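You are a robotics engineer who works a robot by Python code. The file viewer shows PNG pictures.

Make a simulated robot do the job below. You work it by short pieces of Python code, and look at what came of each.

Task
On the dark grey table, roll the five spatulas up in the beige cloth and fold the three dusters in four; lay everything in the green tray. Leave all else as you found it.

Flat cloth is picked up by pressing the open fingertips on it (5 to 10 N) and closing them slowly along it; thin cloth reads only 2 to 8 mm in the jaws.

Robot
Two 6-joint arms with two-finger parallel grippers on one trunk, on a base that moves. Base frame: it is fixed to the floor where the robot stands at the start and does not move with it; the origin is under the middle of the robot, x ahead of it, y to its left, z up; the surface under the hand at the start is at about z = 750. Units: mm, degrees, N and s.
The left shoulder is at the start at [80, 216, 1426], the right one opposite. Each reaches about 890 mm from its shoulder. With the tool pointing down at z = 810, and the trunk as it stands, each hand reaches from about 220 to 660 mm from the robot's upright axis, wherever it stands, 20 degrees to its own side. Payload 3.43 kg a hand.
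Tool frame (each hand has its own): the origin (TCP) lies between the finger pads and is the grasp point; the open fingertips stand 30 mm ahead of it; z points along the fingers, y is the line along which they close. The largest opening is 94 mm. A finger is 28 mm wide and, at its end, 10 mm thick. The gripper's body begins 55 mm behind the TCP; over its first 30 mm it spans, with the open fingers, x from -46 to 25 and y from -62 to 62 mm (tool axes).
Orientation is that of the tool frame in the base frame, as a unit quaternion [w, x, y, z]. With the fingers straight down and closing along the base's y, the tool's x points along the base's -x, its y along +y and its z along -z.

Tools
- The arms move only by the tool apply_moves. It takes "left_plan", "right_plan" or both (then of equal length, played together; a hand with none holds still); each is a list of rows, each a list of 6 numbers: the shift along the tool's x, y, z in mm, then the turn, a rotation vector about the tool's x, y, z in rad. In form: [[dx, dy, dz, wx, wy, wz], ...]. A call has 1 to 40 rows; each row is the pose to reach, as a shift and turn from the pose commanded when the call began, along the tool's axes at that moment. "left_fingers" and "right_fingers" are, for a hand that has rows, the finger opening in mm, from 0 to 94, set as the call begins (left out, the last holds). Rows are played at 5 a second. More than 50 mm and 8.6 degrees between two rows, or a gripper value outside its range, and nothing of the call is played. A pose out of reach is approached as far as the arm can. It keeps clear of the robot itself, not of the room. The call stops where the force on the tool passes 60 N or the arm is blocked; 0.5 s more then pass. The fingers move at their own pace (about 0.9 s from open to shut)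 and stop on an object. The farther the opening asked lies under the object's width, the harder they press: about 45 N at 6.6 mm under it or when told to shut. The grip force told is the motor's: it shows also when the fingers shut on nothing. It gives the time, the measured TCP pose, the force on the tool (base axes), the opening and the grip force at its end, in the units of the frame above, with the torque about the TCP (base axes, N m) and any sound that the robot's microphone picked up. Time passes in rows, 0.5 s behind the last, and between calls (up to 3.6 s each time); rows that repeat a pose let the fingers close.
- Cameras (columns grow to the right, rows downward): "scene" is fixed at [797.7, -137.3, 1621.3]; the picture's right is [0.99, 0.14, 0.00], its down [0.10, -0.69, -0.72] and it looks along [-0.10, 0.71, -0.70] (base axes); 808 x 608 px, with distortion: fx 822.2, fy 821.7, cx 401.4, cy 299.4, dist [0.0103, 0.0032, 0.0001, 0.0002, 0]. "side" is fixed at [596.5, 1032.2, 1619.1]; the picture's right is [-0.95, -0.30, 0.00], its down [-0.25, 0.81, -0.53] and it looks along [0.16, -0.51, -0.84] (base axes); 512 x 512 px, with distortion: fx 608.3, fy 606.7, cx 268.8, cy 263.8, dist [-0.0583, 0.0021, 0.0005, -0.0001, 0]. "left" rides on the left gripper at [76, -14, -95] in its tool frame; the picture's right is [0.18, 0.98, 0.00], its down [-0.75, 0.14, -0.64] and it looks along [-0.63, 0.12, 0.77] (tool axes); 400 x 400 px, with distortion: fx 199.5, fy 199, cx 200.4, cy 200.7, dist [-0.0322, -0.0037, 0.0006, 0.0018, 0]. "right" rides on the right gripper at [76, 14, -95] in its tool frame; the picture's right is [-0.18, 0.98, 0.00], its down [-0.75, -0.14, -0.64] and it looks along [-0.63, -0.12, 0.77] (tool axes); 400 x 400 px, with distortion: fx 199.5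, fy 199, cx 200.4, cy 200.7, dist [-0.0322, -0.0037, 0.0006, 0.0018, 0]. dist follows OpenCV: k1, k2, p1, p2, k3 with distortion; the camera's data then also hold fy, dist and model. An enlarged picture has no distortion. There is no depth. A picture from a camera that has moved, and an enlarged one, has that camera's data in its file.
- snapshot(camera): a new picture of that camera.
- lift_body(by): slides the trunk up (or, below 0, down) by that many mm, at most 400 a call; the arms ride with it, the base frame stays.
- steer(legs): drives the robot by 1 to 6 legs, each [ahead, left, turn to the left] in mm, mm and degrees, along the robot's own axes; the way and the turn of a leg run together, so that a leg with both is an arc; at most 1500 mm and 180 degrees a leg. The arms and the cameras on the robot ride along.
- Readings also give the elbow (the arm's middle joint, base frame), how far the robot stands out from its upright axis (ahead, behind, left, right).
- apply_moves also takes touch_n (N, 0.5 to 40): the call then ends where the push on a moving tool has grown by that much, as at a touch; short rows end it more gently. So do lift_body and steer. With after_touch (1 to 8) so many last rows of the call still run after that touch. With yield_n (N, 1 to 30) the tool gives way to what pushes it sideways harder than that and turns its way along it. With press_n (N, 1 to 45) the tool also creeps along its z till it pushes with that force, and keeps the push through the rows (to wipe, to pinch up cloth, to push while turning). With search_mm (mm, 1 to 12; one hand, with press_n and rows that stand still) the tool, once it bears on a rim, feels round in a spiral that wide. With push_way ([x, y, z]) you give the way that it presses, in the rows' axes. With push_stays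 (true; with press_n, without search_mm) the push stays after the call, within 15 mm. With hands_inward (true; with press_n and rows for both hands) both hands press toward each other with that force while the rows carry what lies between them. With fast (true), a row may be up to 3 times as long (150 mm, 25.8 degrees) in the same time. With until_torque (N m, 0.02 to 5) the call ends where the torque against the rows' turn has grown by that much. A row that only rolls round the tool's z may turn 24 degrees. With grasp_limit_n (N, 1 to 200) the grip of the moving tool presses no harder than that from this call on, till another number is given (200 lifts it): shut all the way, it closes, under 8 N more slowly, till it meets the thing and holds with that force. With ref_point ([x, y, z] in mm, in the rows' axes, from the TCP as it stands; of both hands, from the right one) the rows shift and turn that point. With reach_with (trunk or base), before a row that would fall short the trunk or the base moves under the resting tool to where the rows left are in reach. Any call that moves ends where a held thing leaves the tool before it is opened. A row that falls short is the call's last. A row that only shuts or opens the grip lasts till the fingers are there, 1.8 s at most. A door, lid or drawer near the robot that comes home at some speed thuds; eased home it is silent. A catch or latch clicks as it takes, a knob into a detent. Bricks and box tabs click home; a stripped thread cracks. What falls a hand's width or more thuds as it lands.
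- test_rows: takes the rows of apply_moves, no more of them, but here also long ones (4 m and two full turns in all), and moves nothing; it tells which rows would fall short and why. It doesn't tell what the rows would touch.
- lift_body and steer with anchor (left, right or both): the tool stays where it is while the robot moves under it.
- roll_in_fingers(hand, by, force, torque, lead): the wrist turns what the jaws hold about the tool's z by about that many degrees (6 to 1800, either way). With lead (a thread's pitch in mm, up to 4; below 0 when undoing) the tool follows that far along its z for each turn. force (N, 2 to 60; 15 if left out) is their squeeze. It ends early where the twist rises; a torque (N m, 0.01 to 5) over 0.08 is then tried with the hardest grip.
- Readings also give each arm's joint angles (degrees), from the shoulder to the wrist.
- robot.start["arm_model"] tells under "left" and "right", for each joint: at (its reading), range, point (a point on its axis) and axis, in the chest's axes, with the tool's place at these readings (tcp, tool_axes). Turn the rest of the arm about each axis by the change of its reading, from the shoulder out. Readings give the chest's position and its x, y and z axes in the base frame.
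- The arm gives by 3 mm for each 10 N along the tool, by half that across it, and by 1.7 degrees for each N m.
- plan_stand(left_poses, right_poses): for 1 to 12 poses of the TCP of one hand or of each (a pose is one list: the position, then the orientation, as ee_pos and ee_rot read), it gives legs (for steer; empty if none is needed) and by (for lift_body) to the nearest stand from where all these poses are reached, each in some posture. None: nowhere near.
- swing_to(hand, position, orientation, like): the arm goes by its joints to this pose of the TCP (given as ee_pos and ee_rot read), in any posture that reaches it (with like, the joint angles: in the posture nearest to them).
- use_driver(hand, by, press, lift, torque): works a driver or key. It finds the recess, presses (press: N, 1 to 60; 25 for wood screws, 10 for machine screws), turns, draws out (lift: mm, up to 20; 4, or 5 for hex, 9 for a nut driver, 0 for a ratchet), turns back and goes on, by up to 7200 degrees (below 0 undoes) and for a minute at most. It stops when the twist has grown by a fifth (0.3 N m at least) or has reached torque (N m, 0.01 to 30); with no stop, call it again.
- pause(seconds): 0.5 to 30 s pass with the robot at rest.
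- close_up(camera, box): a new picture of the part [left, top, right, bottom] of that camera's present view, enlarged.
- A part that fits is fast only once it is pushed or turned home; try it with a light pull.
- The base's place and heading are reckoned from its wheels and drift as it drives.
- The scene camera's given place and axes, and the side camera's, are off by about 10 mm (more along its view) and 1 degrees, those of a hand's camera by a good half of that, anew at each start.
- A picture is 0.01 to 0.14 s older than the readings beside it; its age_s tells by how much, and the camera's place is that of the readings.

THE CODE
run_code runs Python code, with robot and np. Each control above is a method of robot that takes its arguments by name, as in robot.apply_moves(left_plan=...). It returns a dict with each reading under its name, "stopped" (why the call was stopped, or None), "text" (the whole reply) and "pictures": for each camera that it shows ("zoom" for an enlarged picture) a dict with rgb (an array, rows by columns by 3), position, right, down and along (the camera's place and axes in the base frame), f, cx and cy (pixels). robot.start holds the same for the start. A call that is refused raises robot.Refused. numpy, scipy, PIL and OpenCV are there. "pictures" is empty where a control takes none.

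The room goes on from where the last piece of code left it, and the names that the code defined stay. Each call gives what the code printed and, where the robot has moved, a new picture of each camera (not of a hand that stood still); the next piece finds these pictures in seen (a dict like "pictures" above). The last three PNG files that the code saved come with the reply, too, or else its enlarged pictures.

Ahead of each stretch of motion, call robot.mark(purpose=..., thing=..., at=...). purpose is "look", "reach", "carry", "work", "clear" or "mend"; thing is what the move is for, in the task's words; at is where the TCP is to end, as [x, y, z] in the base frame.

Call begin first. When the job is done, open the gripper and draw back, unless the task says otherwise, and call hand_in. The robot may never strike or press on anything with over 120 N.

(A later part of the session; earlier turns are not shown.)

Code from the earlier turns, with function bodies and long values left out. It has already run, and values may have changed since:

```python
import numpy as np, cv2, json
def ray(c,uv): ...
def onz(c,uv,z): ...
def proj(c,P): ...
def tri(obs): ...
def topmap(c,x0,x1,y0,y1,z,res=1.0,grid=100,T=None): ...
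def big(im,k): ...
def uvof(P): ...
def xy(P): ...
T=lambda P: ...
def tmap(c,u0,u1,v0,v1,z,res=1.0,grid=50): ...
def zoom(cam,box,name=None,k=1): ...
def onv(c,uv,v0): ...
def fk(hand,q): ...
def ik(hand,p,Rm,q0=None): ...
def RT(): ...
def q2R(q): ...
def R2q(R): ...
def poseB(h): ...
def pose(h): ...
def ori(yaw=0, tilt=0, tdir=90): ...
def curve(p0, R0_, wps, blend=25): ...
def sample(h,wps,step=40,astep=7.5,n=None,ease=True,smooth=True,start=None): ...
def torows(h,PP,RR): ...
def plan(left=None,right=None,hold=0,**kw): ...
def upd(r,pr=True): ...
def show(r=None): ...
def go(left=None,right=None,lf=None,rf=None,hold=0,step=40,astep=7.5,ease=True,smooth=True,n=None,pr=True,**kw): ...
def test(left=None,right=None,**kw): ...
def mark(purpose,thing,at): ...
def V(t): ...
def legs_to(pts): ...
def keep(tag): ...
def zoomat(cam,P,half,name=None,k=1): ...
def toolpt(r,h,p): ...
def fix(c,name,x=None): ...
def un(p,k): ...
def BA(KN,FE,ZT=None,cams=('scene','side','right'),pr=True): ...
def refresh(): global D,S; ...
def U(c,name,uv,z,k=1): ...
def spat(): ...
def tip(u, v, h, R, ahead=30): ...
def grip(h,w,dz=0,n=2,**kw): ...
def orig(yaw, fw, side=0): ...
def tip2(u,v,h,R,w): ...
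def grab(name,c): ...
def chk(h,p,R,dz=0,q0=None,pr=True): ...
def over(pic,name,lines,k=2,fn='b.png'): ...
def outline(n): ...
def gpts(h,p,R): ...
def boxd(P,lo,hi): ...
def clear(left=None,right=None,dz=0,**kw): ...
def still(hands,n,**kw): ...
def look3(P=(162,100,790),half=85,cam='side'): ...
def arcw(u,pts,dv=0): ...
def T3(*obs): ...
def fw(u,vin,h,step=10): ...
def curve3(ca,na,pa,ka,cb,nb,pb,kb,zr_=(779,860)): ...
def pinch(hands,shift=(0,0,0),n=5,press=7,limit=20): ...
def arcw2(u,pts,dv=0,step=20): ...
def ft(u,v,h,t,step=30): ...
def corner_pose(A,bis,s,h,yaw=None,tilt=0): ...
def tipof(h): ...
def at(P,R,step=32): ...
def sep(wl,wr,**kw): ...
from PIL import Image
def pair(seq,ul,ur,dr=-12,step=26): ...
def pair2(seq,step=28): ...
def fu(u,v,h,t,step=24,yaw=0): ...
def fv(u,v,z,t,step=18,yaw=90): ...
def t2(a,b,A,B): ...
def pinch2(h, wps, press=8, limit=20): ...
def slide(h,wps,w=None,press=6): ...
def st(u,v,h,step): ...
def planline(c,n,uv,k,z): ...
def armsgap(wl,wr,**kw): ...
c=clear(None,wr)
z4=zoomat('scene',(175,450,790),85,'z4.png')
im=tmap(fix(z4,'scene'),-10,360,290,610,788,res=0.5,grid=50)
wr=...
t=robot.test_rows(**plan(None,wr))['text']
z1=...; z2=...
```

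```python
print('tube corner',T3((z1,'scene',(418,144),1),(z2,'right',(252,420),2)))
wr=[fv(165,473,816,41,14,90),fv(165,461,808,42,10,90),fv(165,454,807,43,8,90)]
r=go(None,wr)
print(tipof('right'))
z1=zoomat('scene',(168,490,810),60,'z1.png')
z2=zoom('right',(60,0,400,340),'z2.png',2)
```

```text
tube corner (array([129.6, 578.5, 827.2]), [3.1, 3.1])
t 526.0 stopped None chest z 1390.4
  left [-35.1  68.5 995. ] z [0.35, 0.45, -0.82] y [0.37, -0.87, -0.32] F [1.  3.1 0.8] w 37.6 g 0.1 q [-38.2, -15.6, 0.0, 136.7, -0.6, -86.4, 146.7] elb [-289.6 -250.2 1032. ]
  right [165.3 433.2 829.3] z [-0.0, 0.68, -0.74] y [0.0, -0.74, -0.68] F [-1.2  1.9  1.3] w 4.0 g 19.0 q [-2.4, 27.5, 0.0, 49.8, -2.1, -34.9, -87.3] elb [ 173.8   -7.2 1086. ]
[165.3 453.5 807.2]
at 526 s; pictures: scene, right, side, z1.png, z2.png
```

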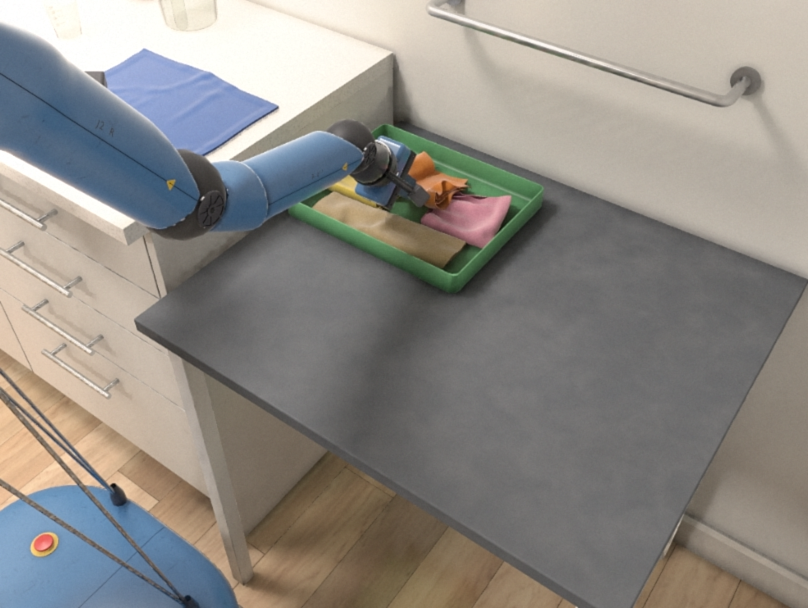

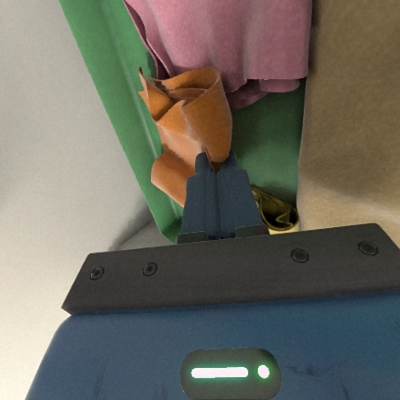

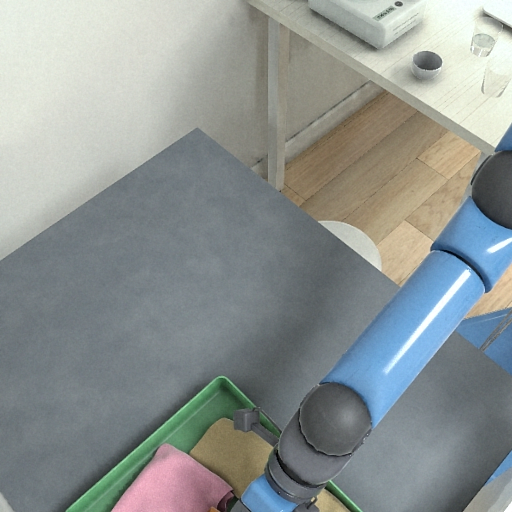

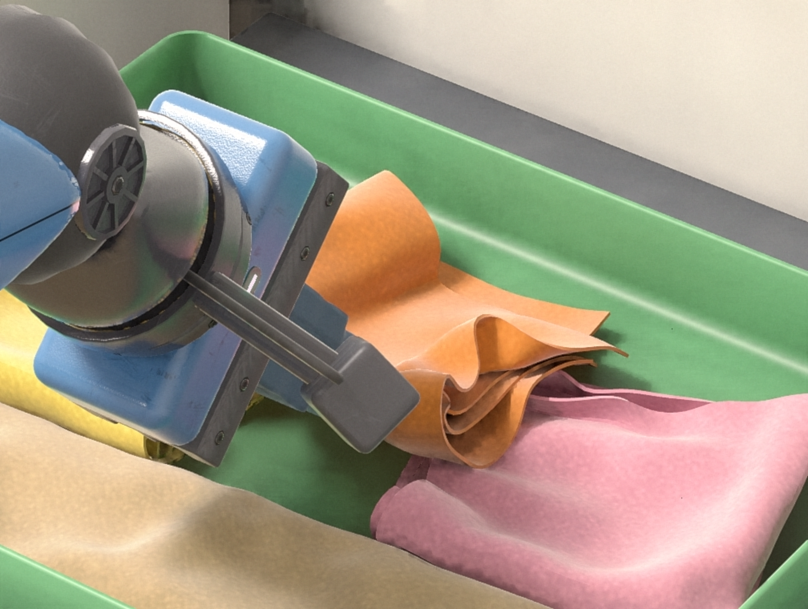

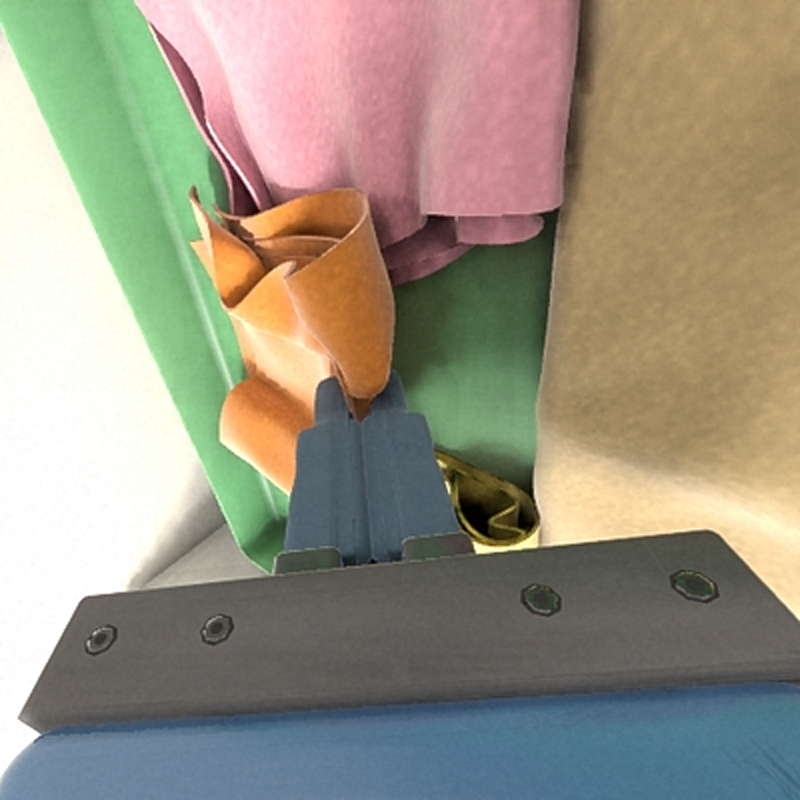

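```python
F=tipof('right');_,R=pose('right');yv=-R[:,1]
wr=[at(F+yv*11,R,3.5),at(F+yv*14-R[:,2]*42,R,14),at((168,405,895),ori(90,36,90),24)]
clear(None,wr);t=robot.test_rows(**plan(None,wr))['text'];print(t)
if 'every row' in t:
    mark('clear','orange duster',(168,387,919))
    r=go(None,wr,rf=26)
    z1=zoomat('scene',(168,490,800),60,'z1.png')
    z2=zoom('right',(60,0,400,340),'z2.png',2)
```

```text
{'right ik': 0, 'right j6': -65, 'right j7': 88, 'right table': 43, 'arms': 103}
every row is in reach
t 528.4 stopped None chest z 1390.4
  left [-35.1  68.3 995. ] z [0.35, 0.45, -0.82] y [0.37, -0.87, -0.32] F [1.  3.2 0.8] w 37.6 g 0.0 q [-38.2, -15.6, 0.0, 136.7, -0.6, -86.3, 146.7] elb [-289.6 -250.2 1032. ]
  right [167.2 386.3 918.9] z [-0.0, 0.59, -0.81] y [0.0, -0.81, -0.59] F [-1.4  0.9 -1.5] w 26.1 g 0.0 q [-2.3, 19.1, 0.0, 81.9, -1.0, -64.6, -88.5] elb [ 175.8  -54.1 1060. ]
at 528 s; pictures: scene, right, side, z1.png, z2.png
```

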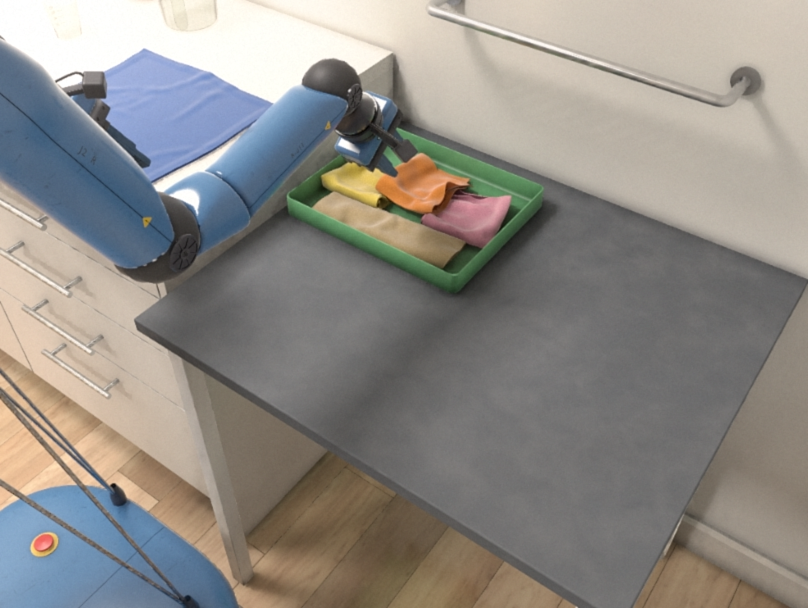

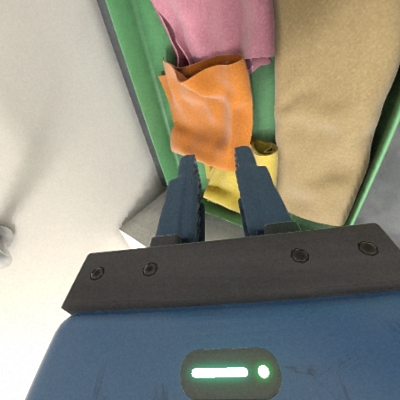

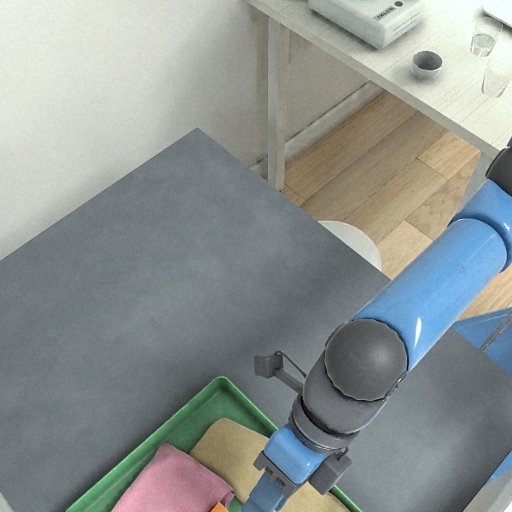

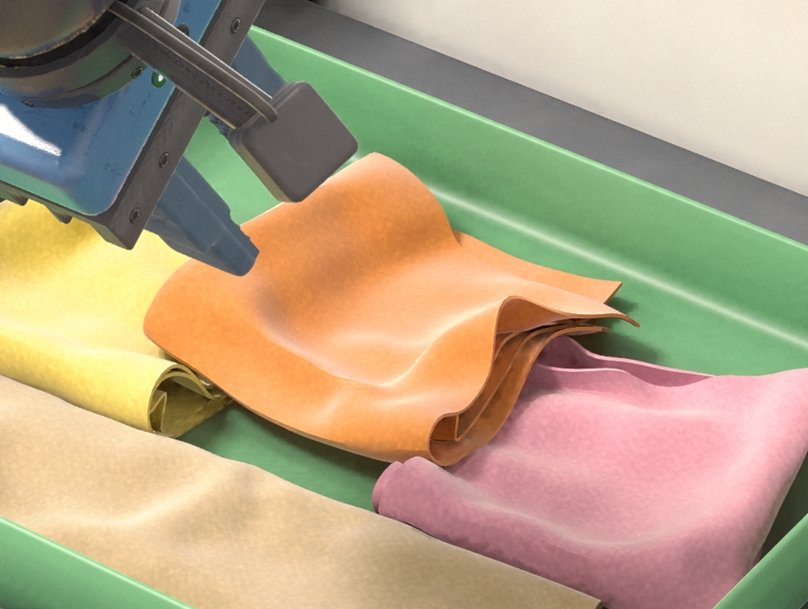

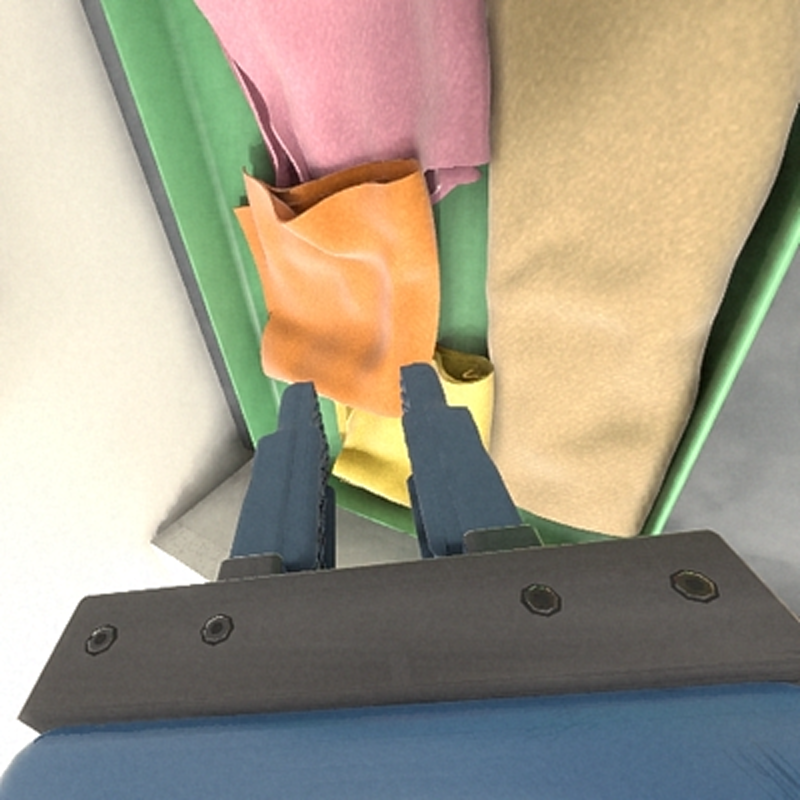

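```python
z1=zoomat('scene',(168,490,800),42,'z1.png')
z2=zoom('right',(140,40,290,190),'z2.png',2)
z3=zoom('right',(130,110,300,280),'z3.png',2)
```

```text
at 528 s; pictures: z1.png, z2.png, z3.png
```

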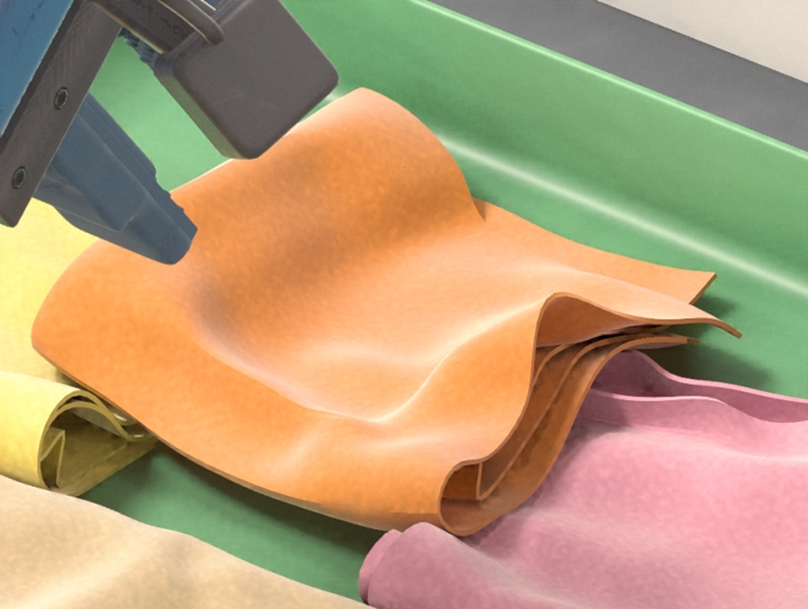

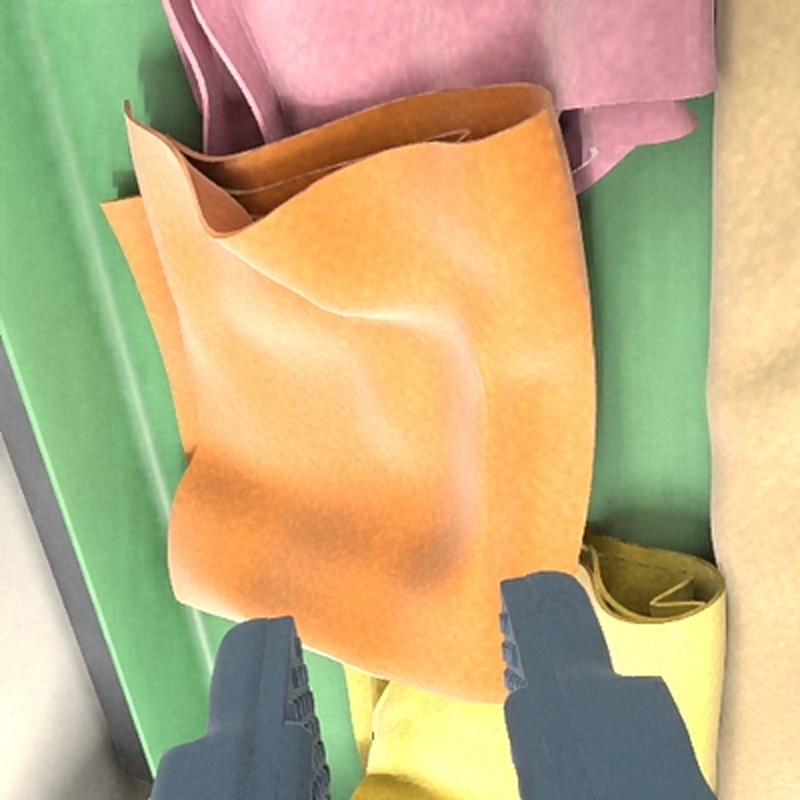

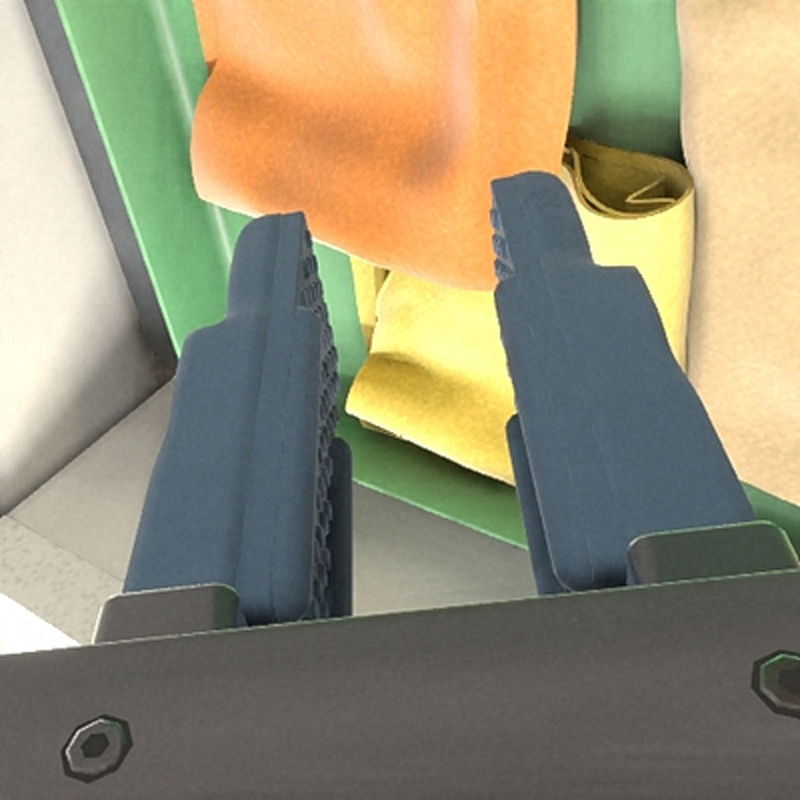

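```python
for n,a,b in [('top corner',(741,334),(128,103)),('other corner',(716,273),(102,203)),('wave',(556,294),(218,236)),('tube top',(362,88),(176,599)),('tube foot',(484,218),(190,457)),('fold right top',(462,462),(478,141)),('inner fold',(483,498),(468,131))]:
    print(n,T3((z1,'scene',a,1),(z2,'right',b,2)))
print('yellow loop top',T3((z1,'scene',(78,391),1),(z2,'right',(660,622),2)))
print(U(z1,'scene',[(33,340)],808),U(z1,'scene',[(445,520)],800))
```

```text
top corner (array([230.2, 537.2, 793.5]), [1.4, 1.4])
other corner (array([212. , 555.5, 792.6]), [1.5, 1.5])
wave (array([208.5, 490.1, 823.2]), [1.2, 1.2])
tube top (array([118.9, 542.9, 814.9]), [2.1, 2.1])
tube foot (array([142.4, 564.2, 775.7]), [3.1, 3.1])
fold right top (array([217.3, 438.8, 810.7]), [0.3, 0.3])
inner fold (array([216.4, 450.8, 793. ]), [1.0, 1.0])
yellow loop top (array([138.3, 401.1, 818.7]), [0.9, 0.9])
[[111.1 421.6 808. ]] [[218.3 430.7 800. ]]
at 528 s; pictures: none, as the robot has not moved
```

```python
def lowtip(u,v,z,t,step):
    R=ori(90,t,90);yv=-R[:,1]
    return at(np.array([u,v,z])+yv*21.5,R,step)
wr=[lowtip(196,462,845,41,20),lowtip(204,478,815,43,10),lowtip(205,483,801,44,6),lowtip(205,492,800,45,5),lowtip(205,492,812,44,8),lowtip(215,440,880,36,22)]
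clear(None,wr);t=robot.test_rows(**plan(None,wr))['text'];print(t)
for w in wr: chk('right',w[0],w[1])
```

```text
{'right ik': np.float64(0.8), 'right j6': -62, 'right j7': 99, 'right table': 47, 'arms': 112}
right hand would fall short: row 15, 16, 17, 18, 19 (row 15: joint 3 at its end (1 is at the shoulder); short by 9.0 mm and 1.0 degrees; another posture of the arm reaches the last pose; with reach_with the robot looks for a place from which the rows are in reach)
right err 0.0 q [  1.  31.   0.  54.   2. -44. -92.] elbow [ 187.   11. 1099.] wrist [ 196.  324. 1036.]
right err 0.0 q [  2.  36.   0.  38.   3. -32. -95.] elbow [ 191.   37. 1121.] wrist [ 204.  333. 1002.]
right err 0.0 q [  2.  40.   0.  28.   4. -24. -96.] elbow [ 192.   55. 1138.] wrist [205. 335. 985.]
right err 0.8 q [  2.  47.   0.  12.   7. -15. -99.] elbow [ 193.   84. 1173.] wrist [205. 340. 982.]
right err 0.0 q [  2.  42.   0.  27.   4. -25. -96.] elbow [ 192.   62. 1146.] wrist [205. 344. 996.]
right err 0.0 q [  3.  29.   0.  66.   3. -59. -94.] elbow [ 194.    0. 1092.] wrist [ 215.  319. 1083.]
at 528 s; pictures: scene, side
```

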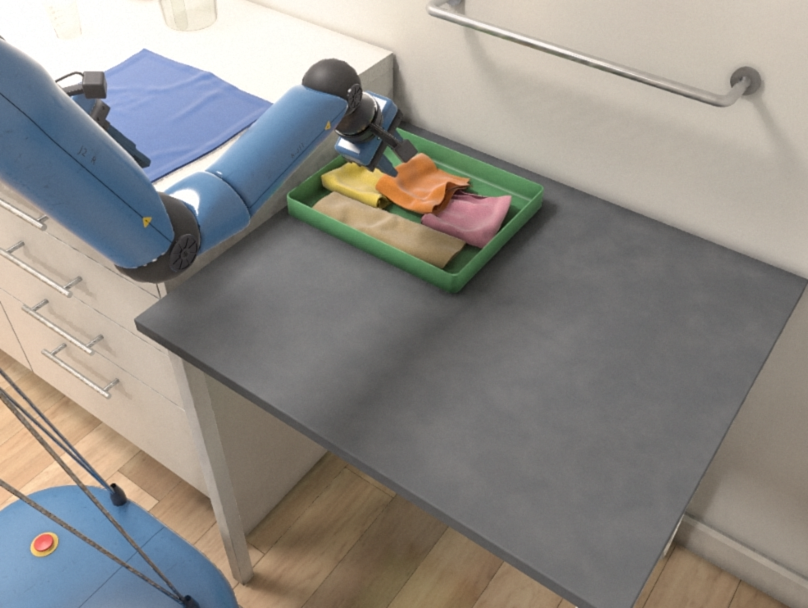

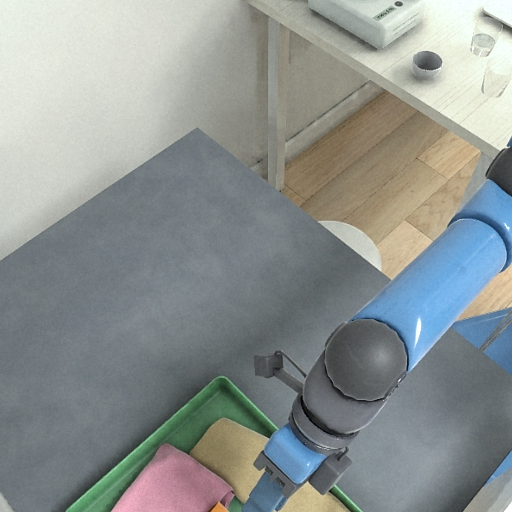

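```python
mark('work','orange duster',(205,487,836))
r=go(None,[lowtip(190,450,868,40,22),lowtip(204,477,852,43,16)])
r=upd(robot.lift_body(by=-25,anchor='left'))
wr=[lowtip(205,481,806,43,9),lowtip(205,484,801,43,5),lowtip(205,495,800,44,5),lowtip(205,496,814,43,8),lowtip(222,430,885,36,22)]
clear(None,wr);t=robot.test_rows(**plan(None,wr))['text'];print(t)
if 'every row' in t:
    r=go(None,wr)
    z1=zoomat('scene',(168,490,800),48,'z1.png')
    z2=zoom('right',(110,40,310,240),'z2.png',2)
```

```text
t 530.2 stopped None chest z 1390.4
  left [-35.   68.5 995. ] z [0.35, 0.45, -0.82] y [0.37, -0.87, -0.32] F [1.2 3.2 0.8] w 37.6 g 0.0 q [-38.2, -15.6, 0.0, 136.7, -0.6, -86.3, 146.7] elb [-289.6 -250.2 1032. ]
  right [205.7 472.6 888.4] z [0.0, 0.68, -0.73] y [-0.0, -0.73, -0.68] F [-1.3  2.3 -0.2] w 26.1 g 0.0 q [1.9, 32.9, 0.0, 51.5, 2.5, -41.5, -93.5] elb [ 190.4   20.4 1107. ]
t 531.4 stopped None chest z 1365.1
  left [-35.3  68.  996. ] z [0.35, 0.45, -0.82] y [0.37, -0.87, -0.32] F [ 1.3  2.9 -0.2] w 37.6 g 0.0 q [-38.2, -13.3, 0.0, 140.1, -0.6, -92.1, 146.7] elb [-281.1 -238.6 1004. ]
  right [204.9 472.2 863.6] z [0.0, 0.68, -0.73] y [-0.0, -0.73, -0.68] F [-1.8  0.2  0.1] w 26.1 g 0.1 q [1.9, 32.9, 0.0, 51.6, 2.4, -41.6, -93.4] elb [ 190.4   20.4 1081. ]
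{'right ik': 0, 'right j6': -66, 'right j7': 95, 'right table': 48, 'arms': 113}
every row is in reach
t 534.4 stopped None chest z 1365.1
  left [-35.2  68.2 995.3] z [0.35, 0.45, -0.82] y [0.37, -0.87, -0.32] F [ 1.2  3.  -0.3] w 37.6 g 0.1 q [-38.2, -13.4, 0.0, 140.0, -0.5, -92.0, 146.7] elb [-280.6 -239.5 1004. ]
  right [222.2 429.7 921.5] z [-0.0, 0.59, -0.81] y [0.0, -0.81, -0.59] F [-1.5  1.7  0. ] w 26.1 g 0.0 q [4.0, 27.4, 0.0, 74.1, 3.3, -65.6, -95.3] elb [ 196.2   -8.4 1061. ]
at 534 s; pictures: scene, right, side, z1.png, z2.png
```

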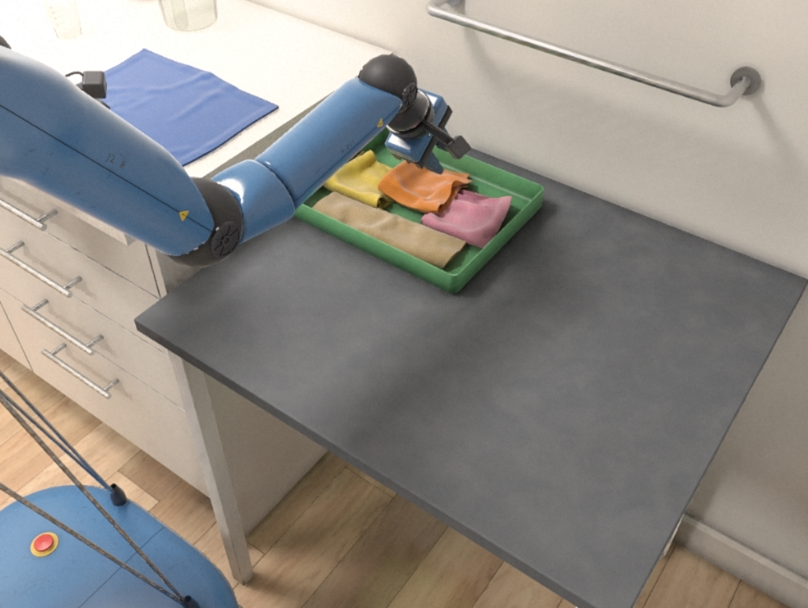

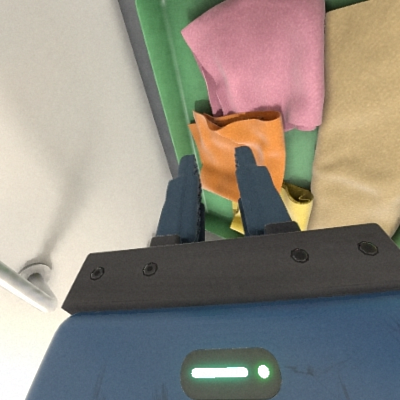

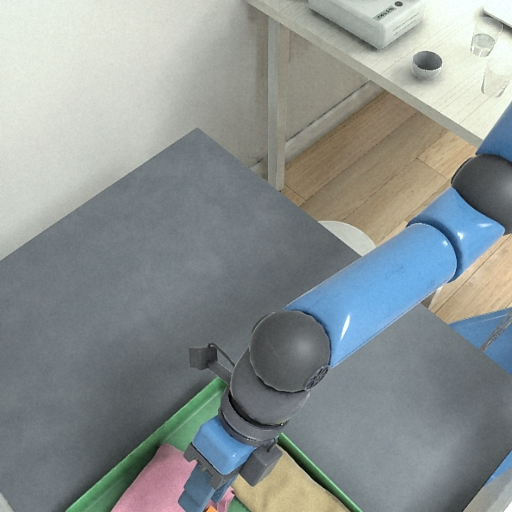

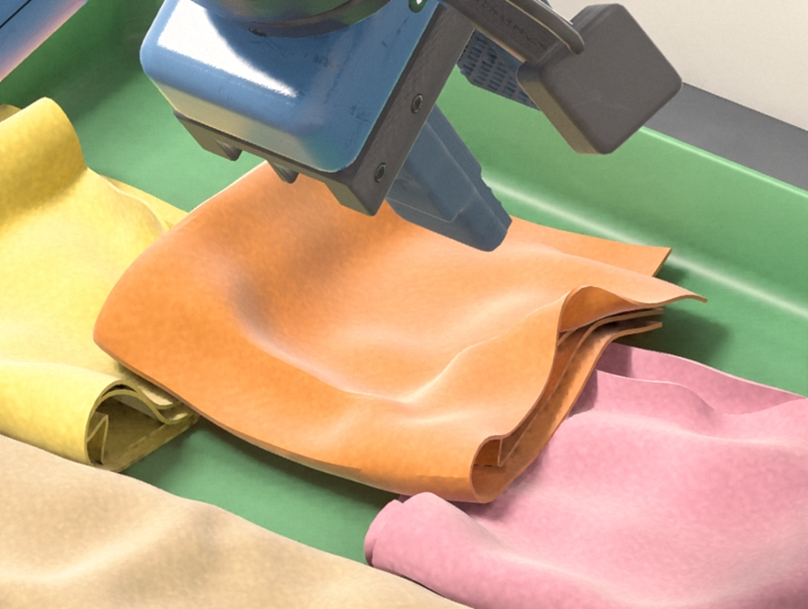

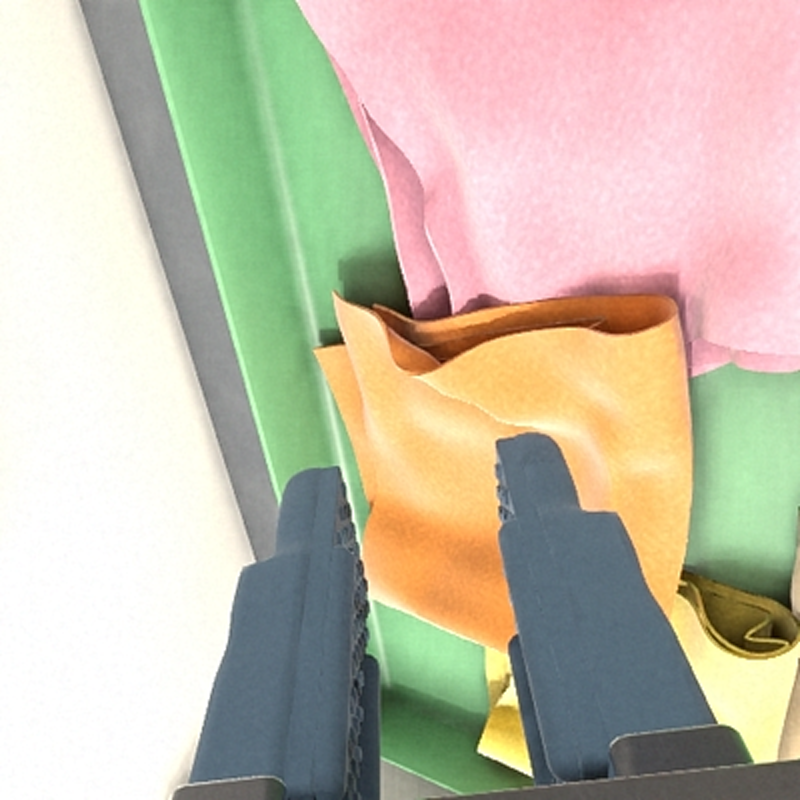

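```python
for n,a,b in [('top corner',(706,300),(334,292)),('other corner',(670,249),(314,349)),('wave',(582,287),(414,374)),('fold right top',(495,436),(610,333))]:
    print(n,T3((z1,'scene',a,1),(z2,'right',b,2)))
wr=[at((270,330,960),ori(60,25,90),36),at((380,170,985),ori(25,18,70),40)]
clear(None,wr);print(robot.test_rows(**plan(None,wr))['text'])
```

```text
top corner (array([221.4, 557.2, 787.2]), [1.6, 1.6])
other corner (array([200. , 573.8, 785.2]), [1.9, 1.9])
wave (array([208.4, 510.9, 812.3]), [0.1, 0.1])
fold right top (array([220.2, 453.5, 804.6]), [0.4, 0.4])
{'right ik': np.float64(3.0), 'right j6': -115, 'right j7': 92, 'right table': 155, 'arms': 136}
right hand would fall short: row 11 (row 11: joint 5 at its end (1 is at the shoulder); short by 11.0 mm and 2.0 degrees; the last pose is in reach with the trunk moved by 50.0 mm; with reach_with the robot looks for a place from which the rows are in reach)
at 534 s; pictures: scene, side
```

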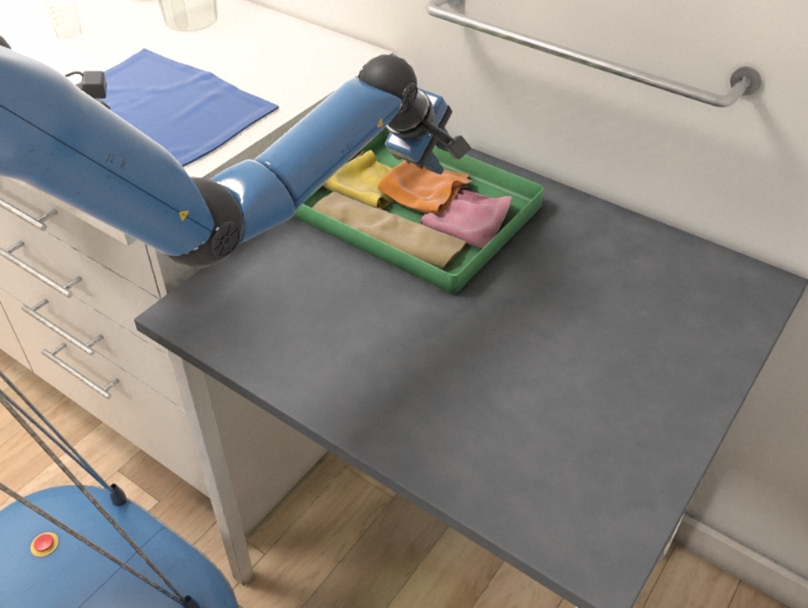

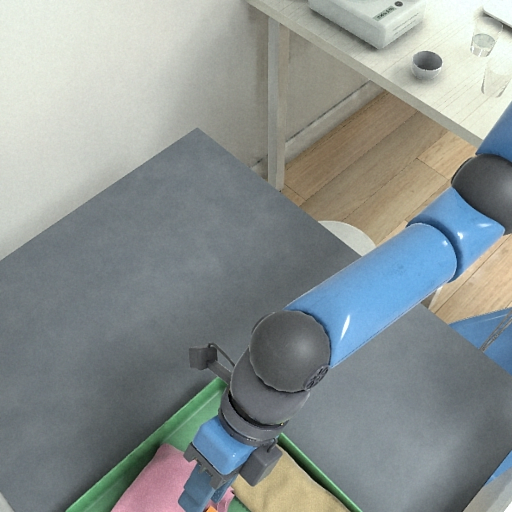

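```python
wr=[at((225,330,990),ori(65,33,90),38),at((225,150,1010),ori(25,32,90),42)]
mark('clear','green tray',(225,134,1035))
r=upd(robot.lift_body(by=60))
c=clear(None,wr);t=robot.test_rows(**plan(None,wr))['text'];print(t)
if 'every row' in t and c['arms']>30:
    r=go(None,wr,rf=60)
    z4=zoomat('scene',(175,450,790),85,'z4.png')
    z5=zoomat('side',(230,390,790),100,'z5.png')
```

```text
t 535.7 stopped None chest z 1425.3
  left [ -35.2   68.1 1054.8] z [0.35, 0.45, -0.82] y [0.37, -0.87, -0.32] F [0.5 2.6 0.4] w 37.6 g 0.1 q [-38.3, -13.4, 0.0, 139.9, -0.6, -91.8, 146.7] elb [-281.5 -240.  1064. ]
  right [221.6 430.2 980.8] z [-0.0, 0.59, -0.81] y [0.0, -0.81, -0.59] F [-0.2  2.3  0.3] w 26.1 g 0.1 q [4.0, 27.5, 0.0, 73.8, 3.2, -65.4, -95.3] elb [ 196.2   -8.4 1121. ]
{'right ik': 0, 'right j6': -92, 'right j7': 92, 'right table': 210, 'arms': 138}
every row is in reach
t 538.1 stopped None chest z 1425.3
  left [ -35.1   68.1 1055.3] z [0.35, 0.45, -0.82] y [0.37, -0.87, -0.32] F [0.5 2.8 0.6] w 37.6 g 0.1 q [-38.3, -13.4, 0.0, 140.0, -0.6, -91.9, 146.7] elb [-280.6 -239.5 1064. ]
  right [ 224.9  134.3 1037.5] z [0.0, 0.53, -0.85] y [-0.91, -0.36, -0.23] F [-2.4  0.8  0.3] w 60.1 g 0.0 q [10.0, -13.1, 0.0, 137.3, 5.4, -92.7, -33.8] elb [ 172.1 -253.  1064. ]
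at 538 s; pictures: scene, right, left, side, z4.png, z5.png
```

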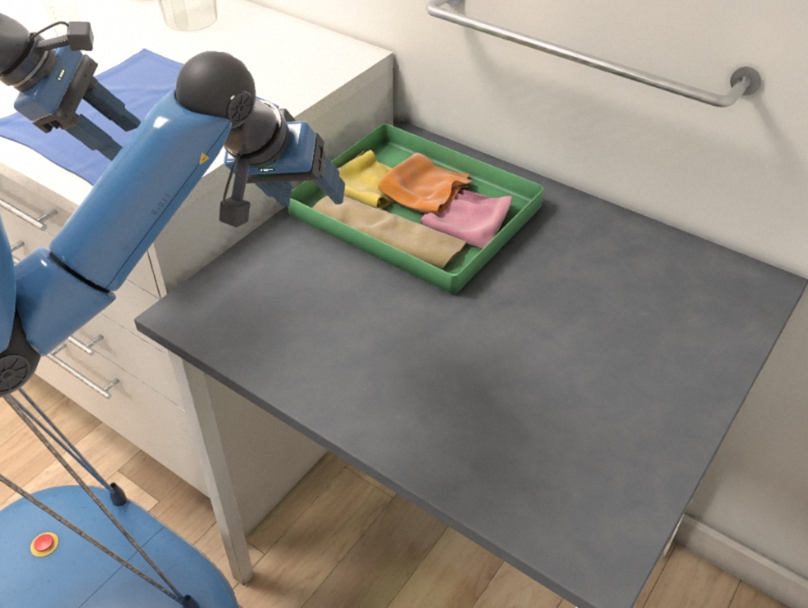

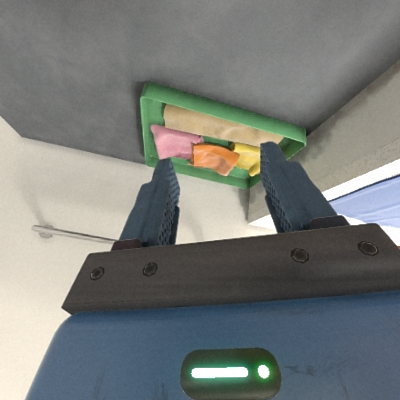

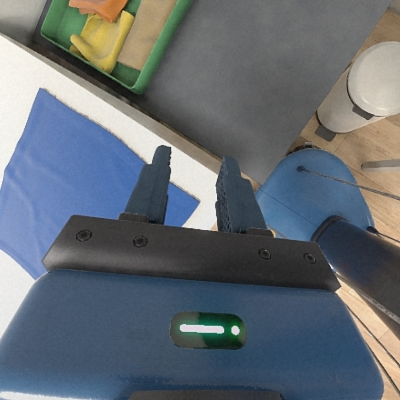

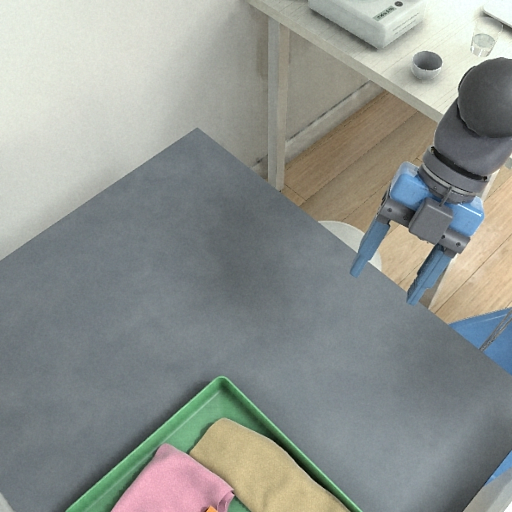

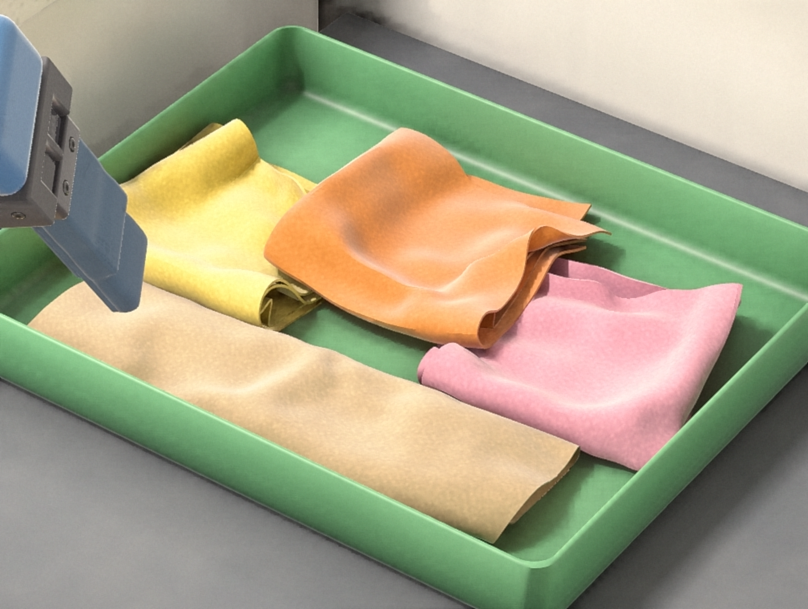

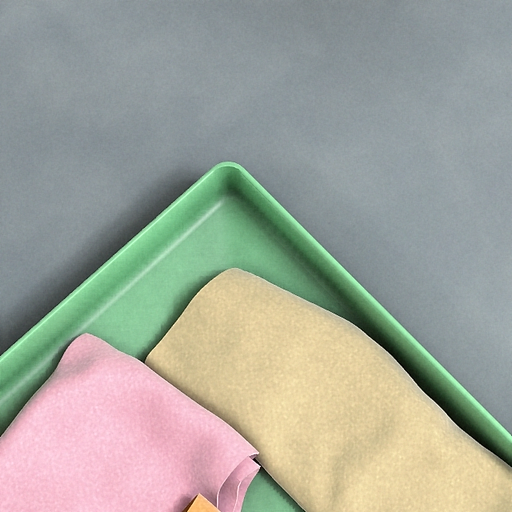

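```python
a=robot.start['pictures']
s=robot.snapshot(camera='scene')['pictures']['scene'];d=robot.snapshot(camera='side')['pictures']['side']
top=np.hstack([a['scene']['rgb'],s['rgb']])
bot=np.hstack([a['side']['rgb'],d['rgb']]);bot=np.hstack([bot,np.zeros((bot.shape[0],top.shape[1]-bot.shape[1],3),np.uint8)])
Image.fromarray(np.vstack([top,bot])).save('cmp.png')
zl=zoom('left',(50,0,190,110),'zl.png',2)
zr=zoom('right',(130,70,310,200),'zr.png',2)
```

```text
at 538 s; pictures: cmp.png, zl.png, zr.png
```

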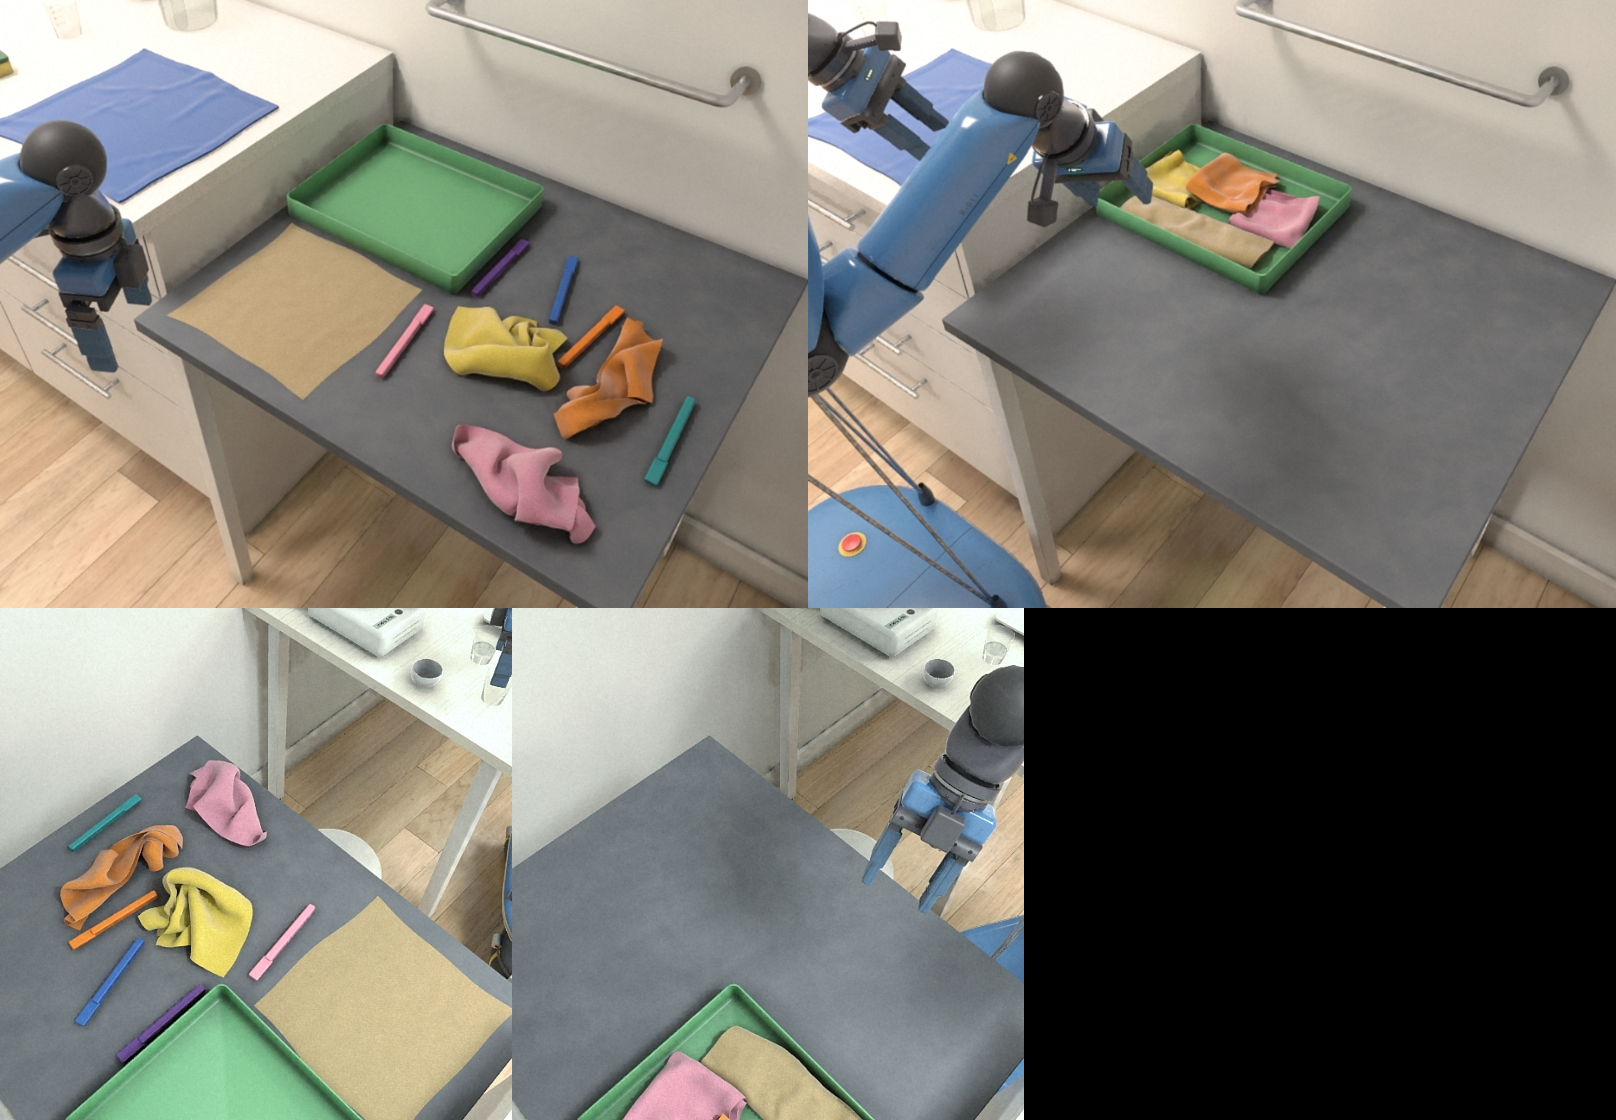

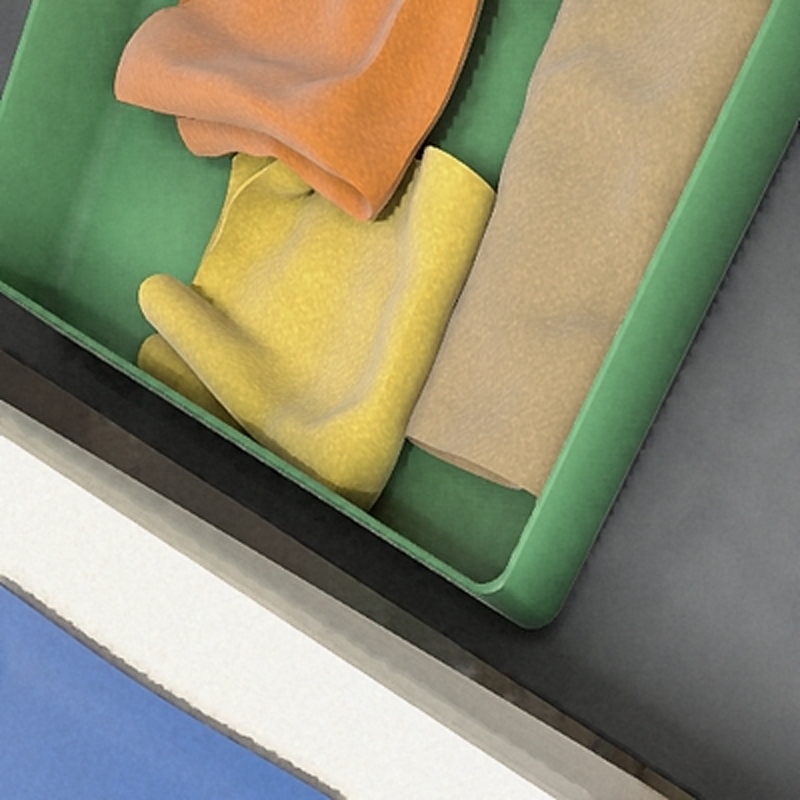

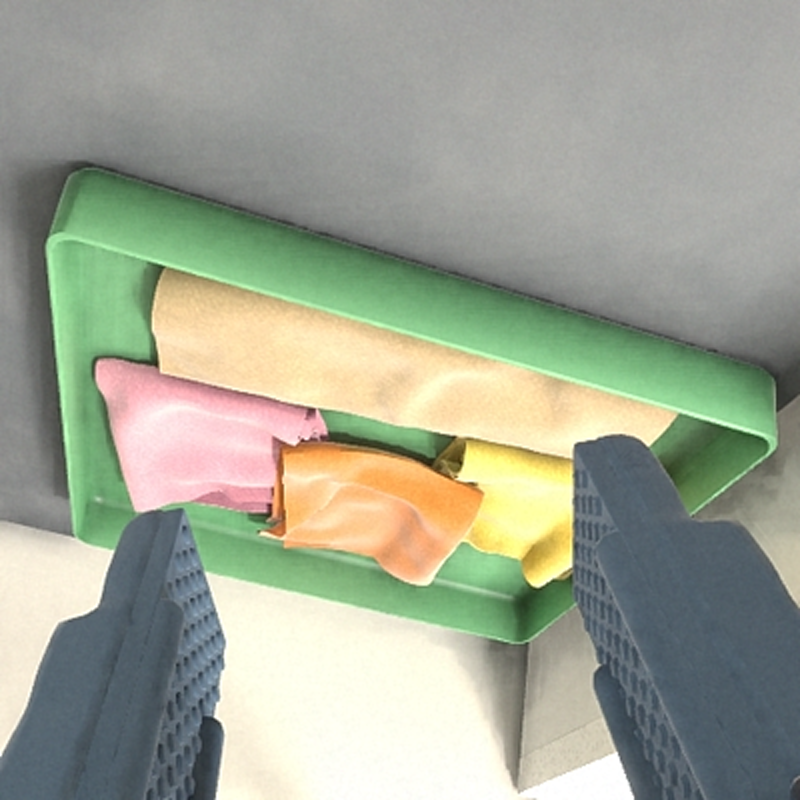

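Request:
hand_in()

```text
Handed in.
```

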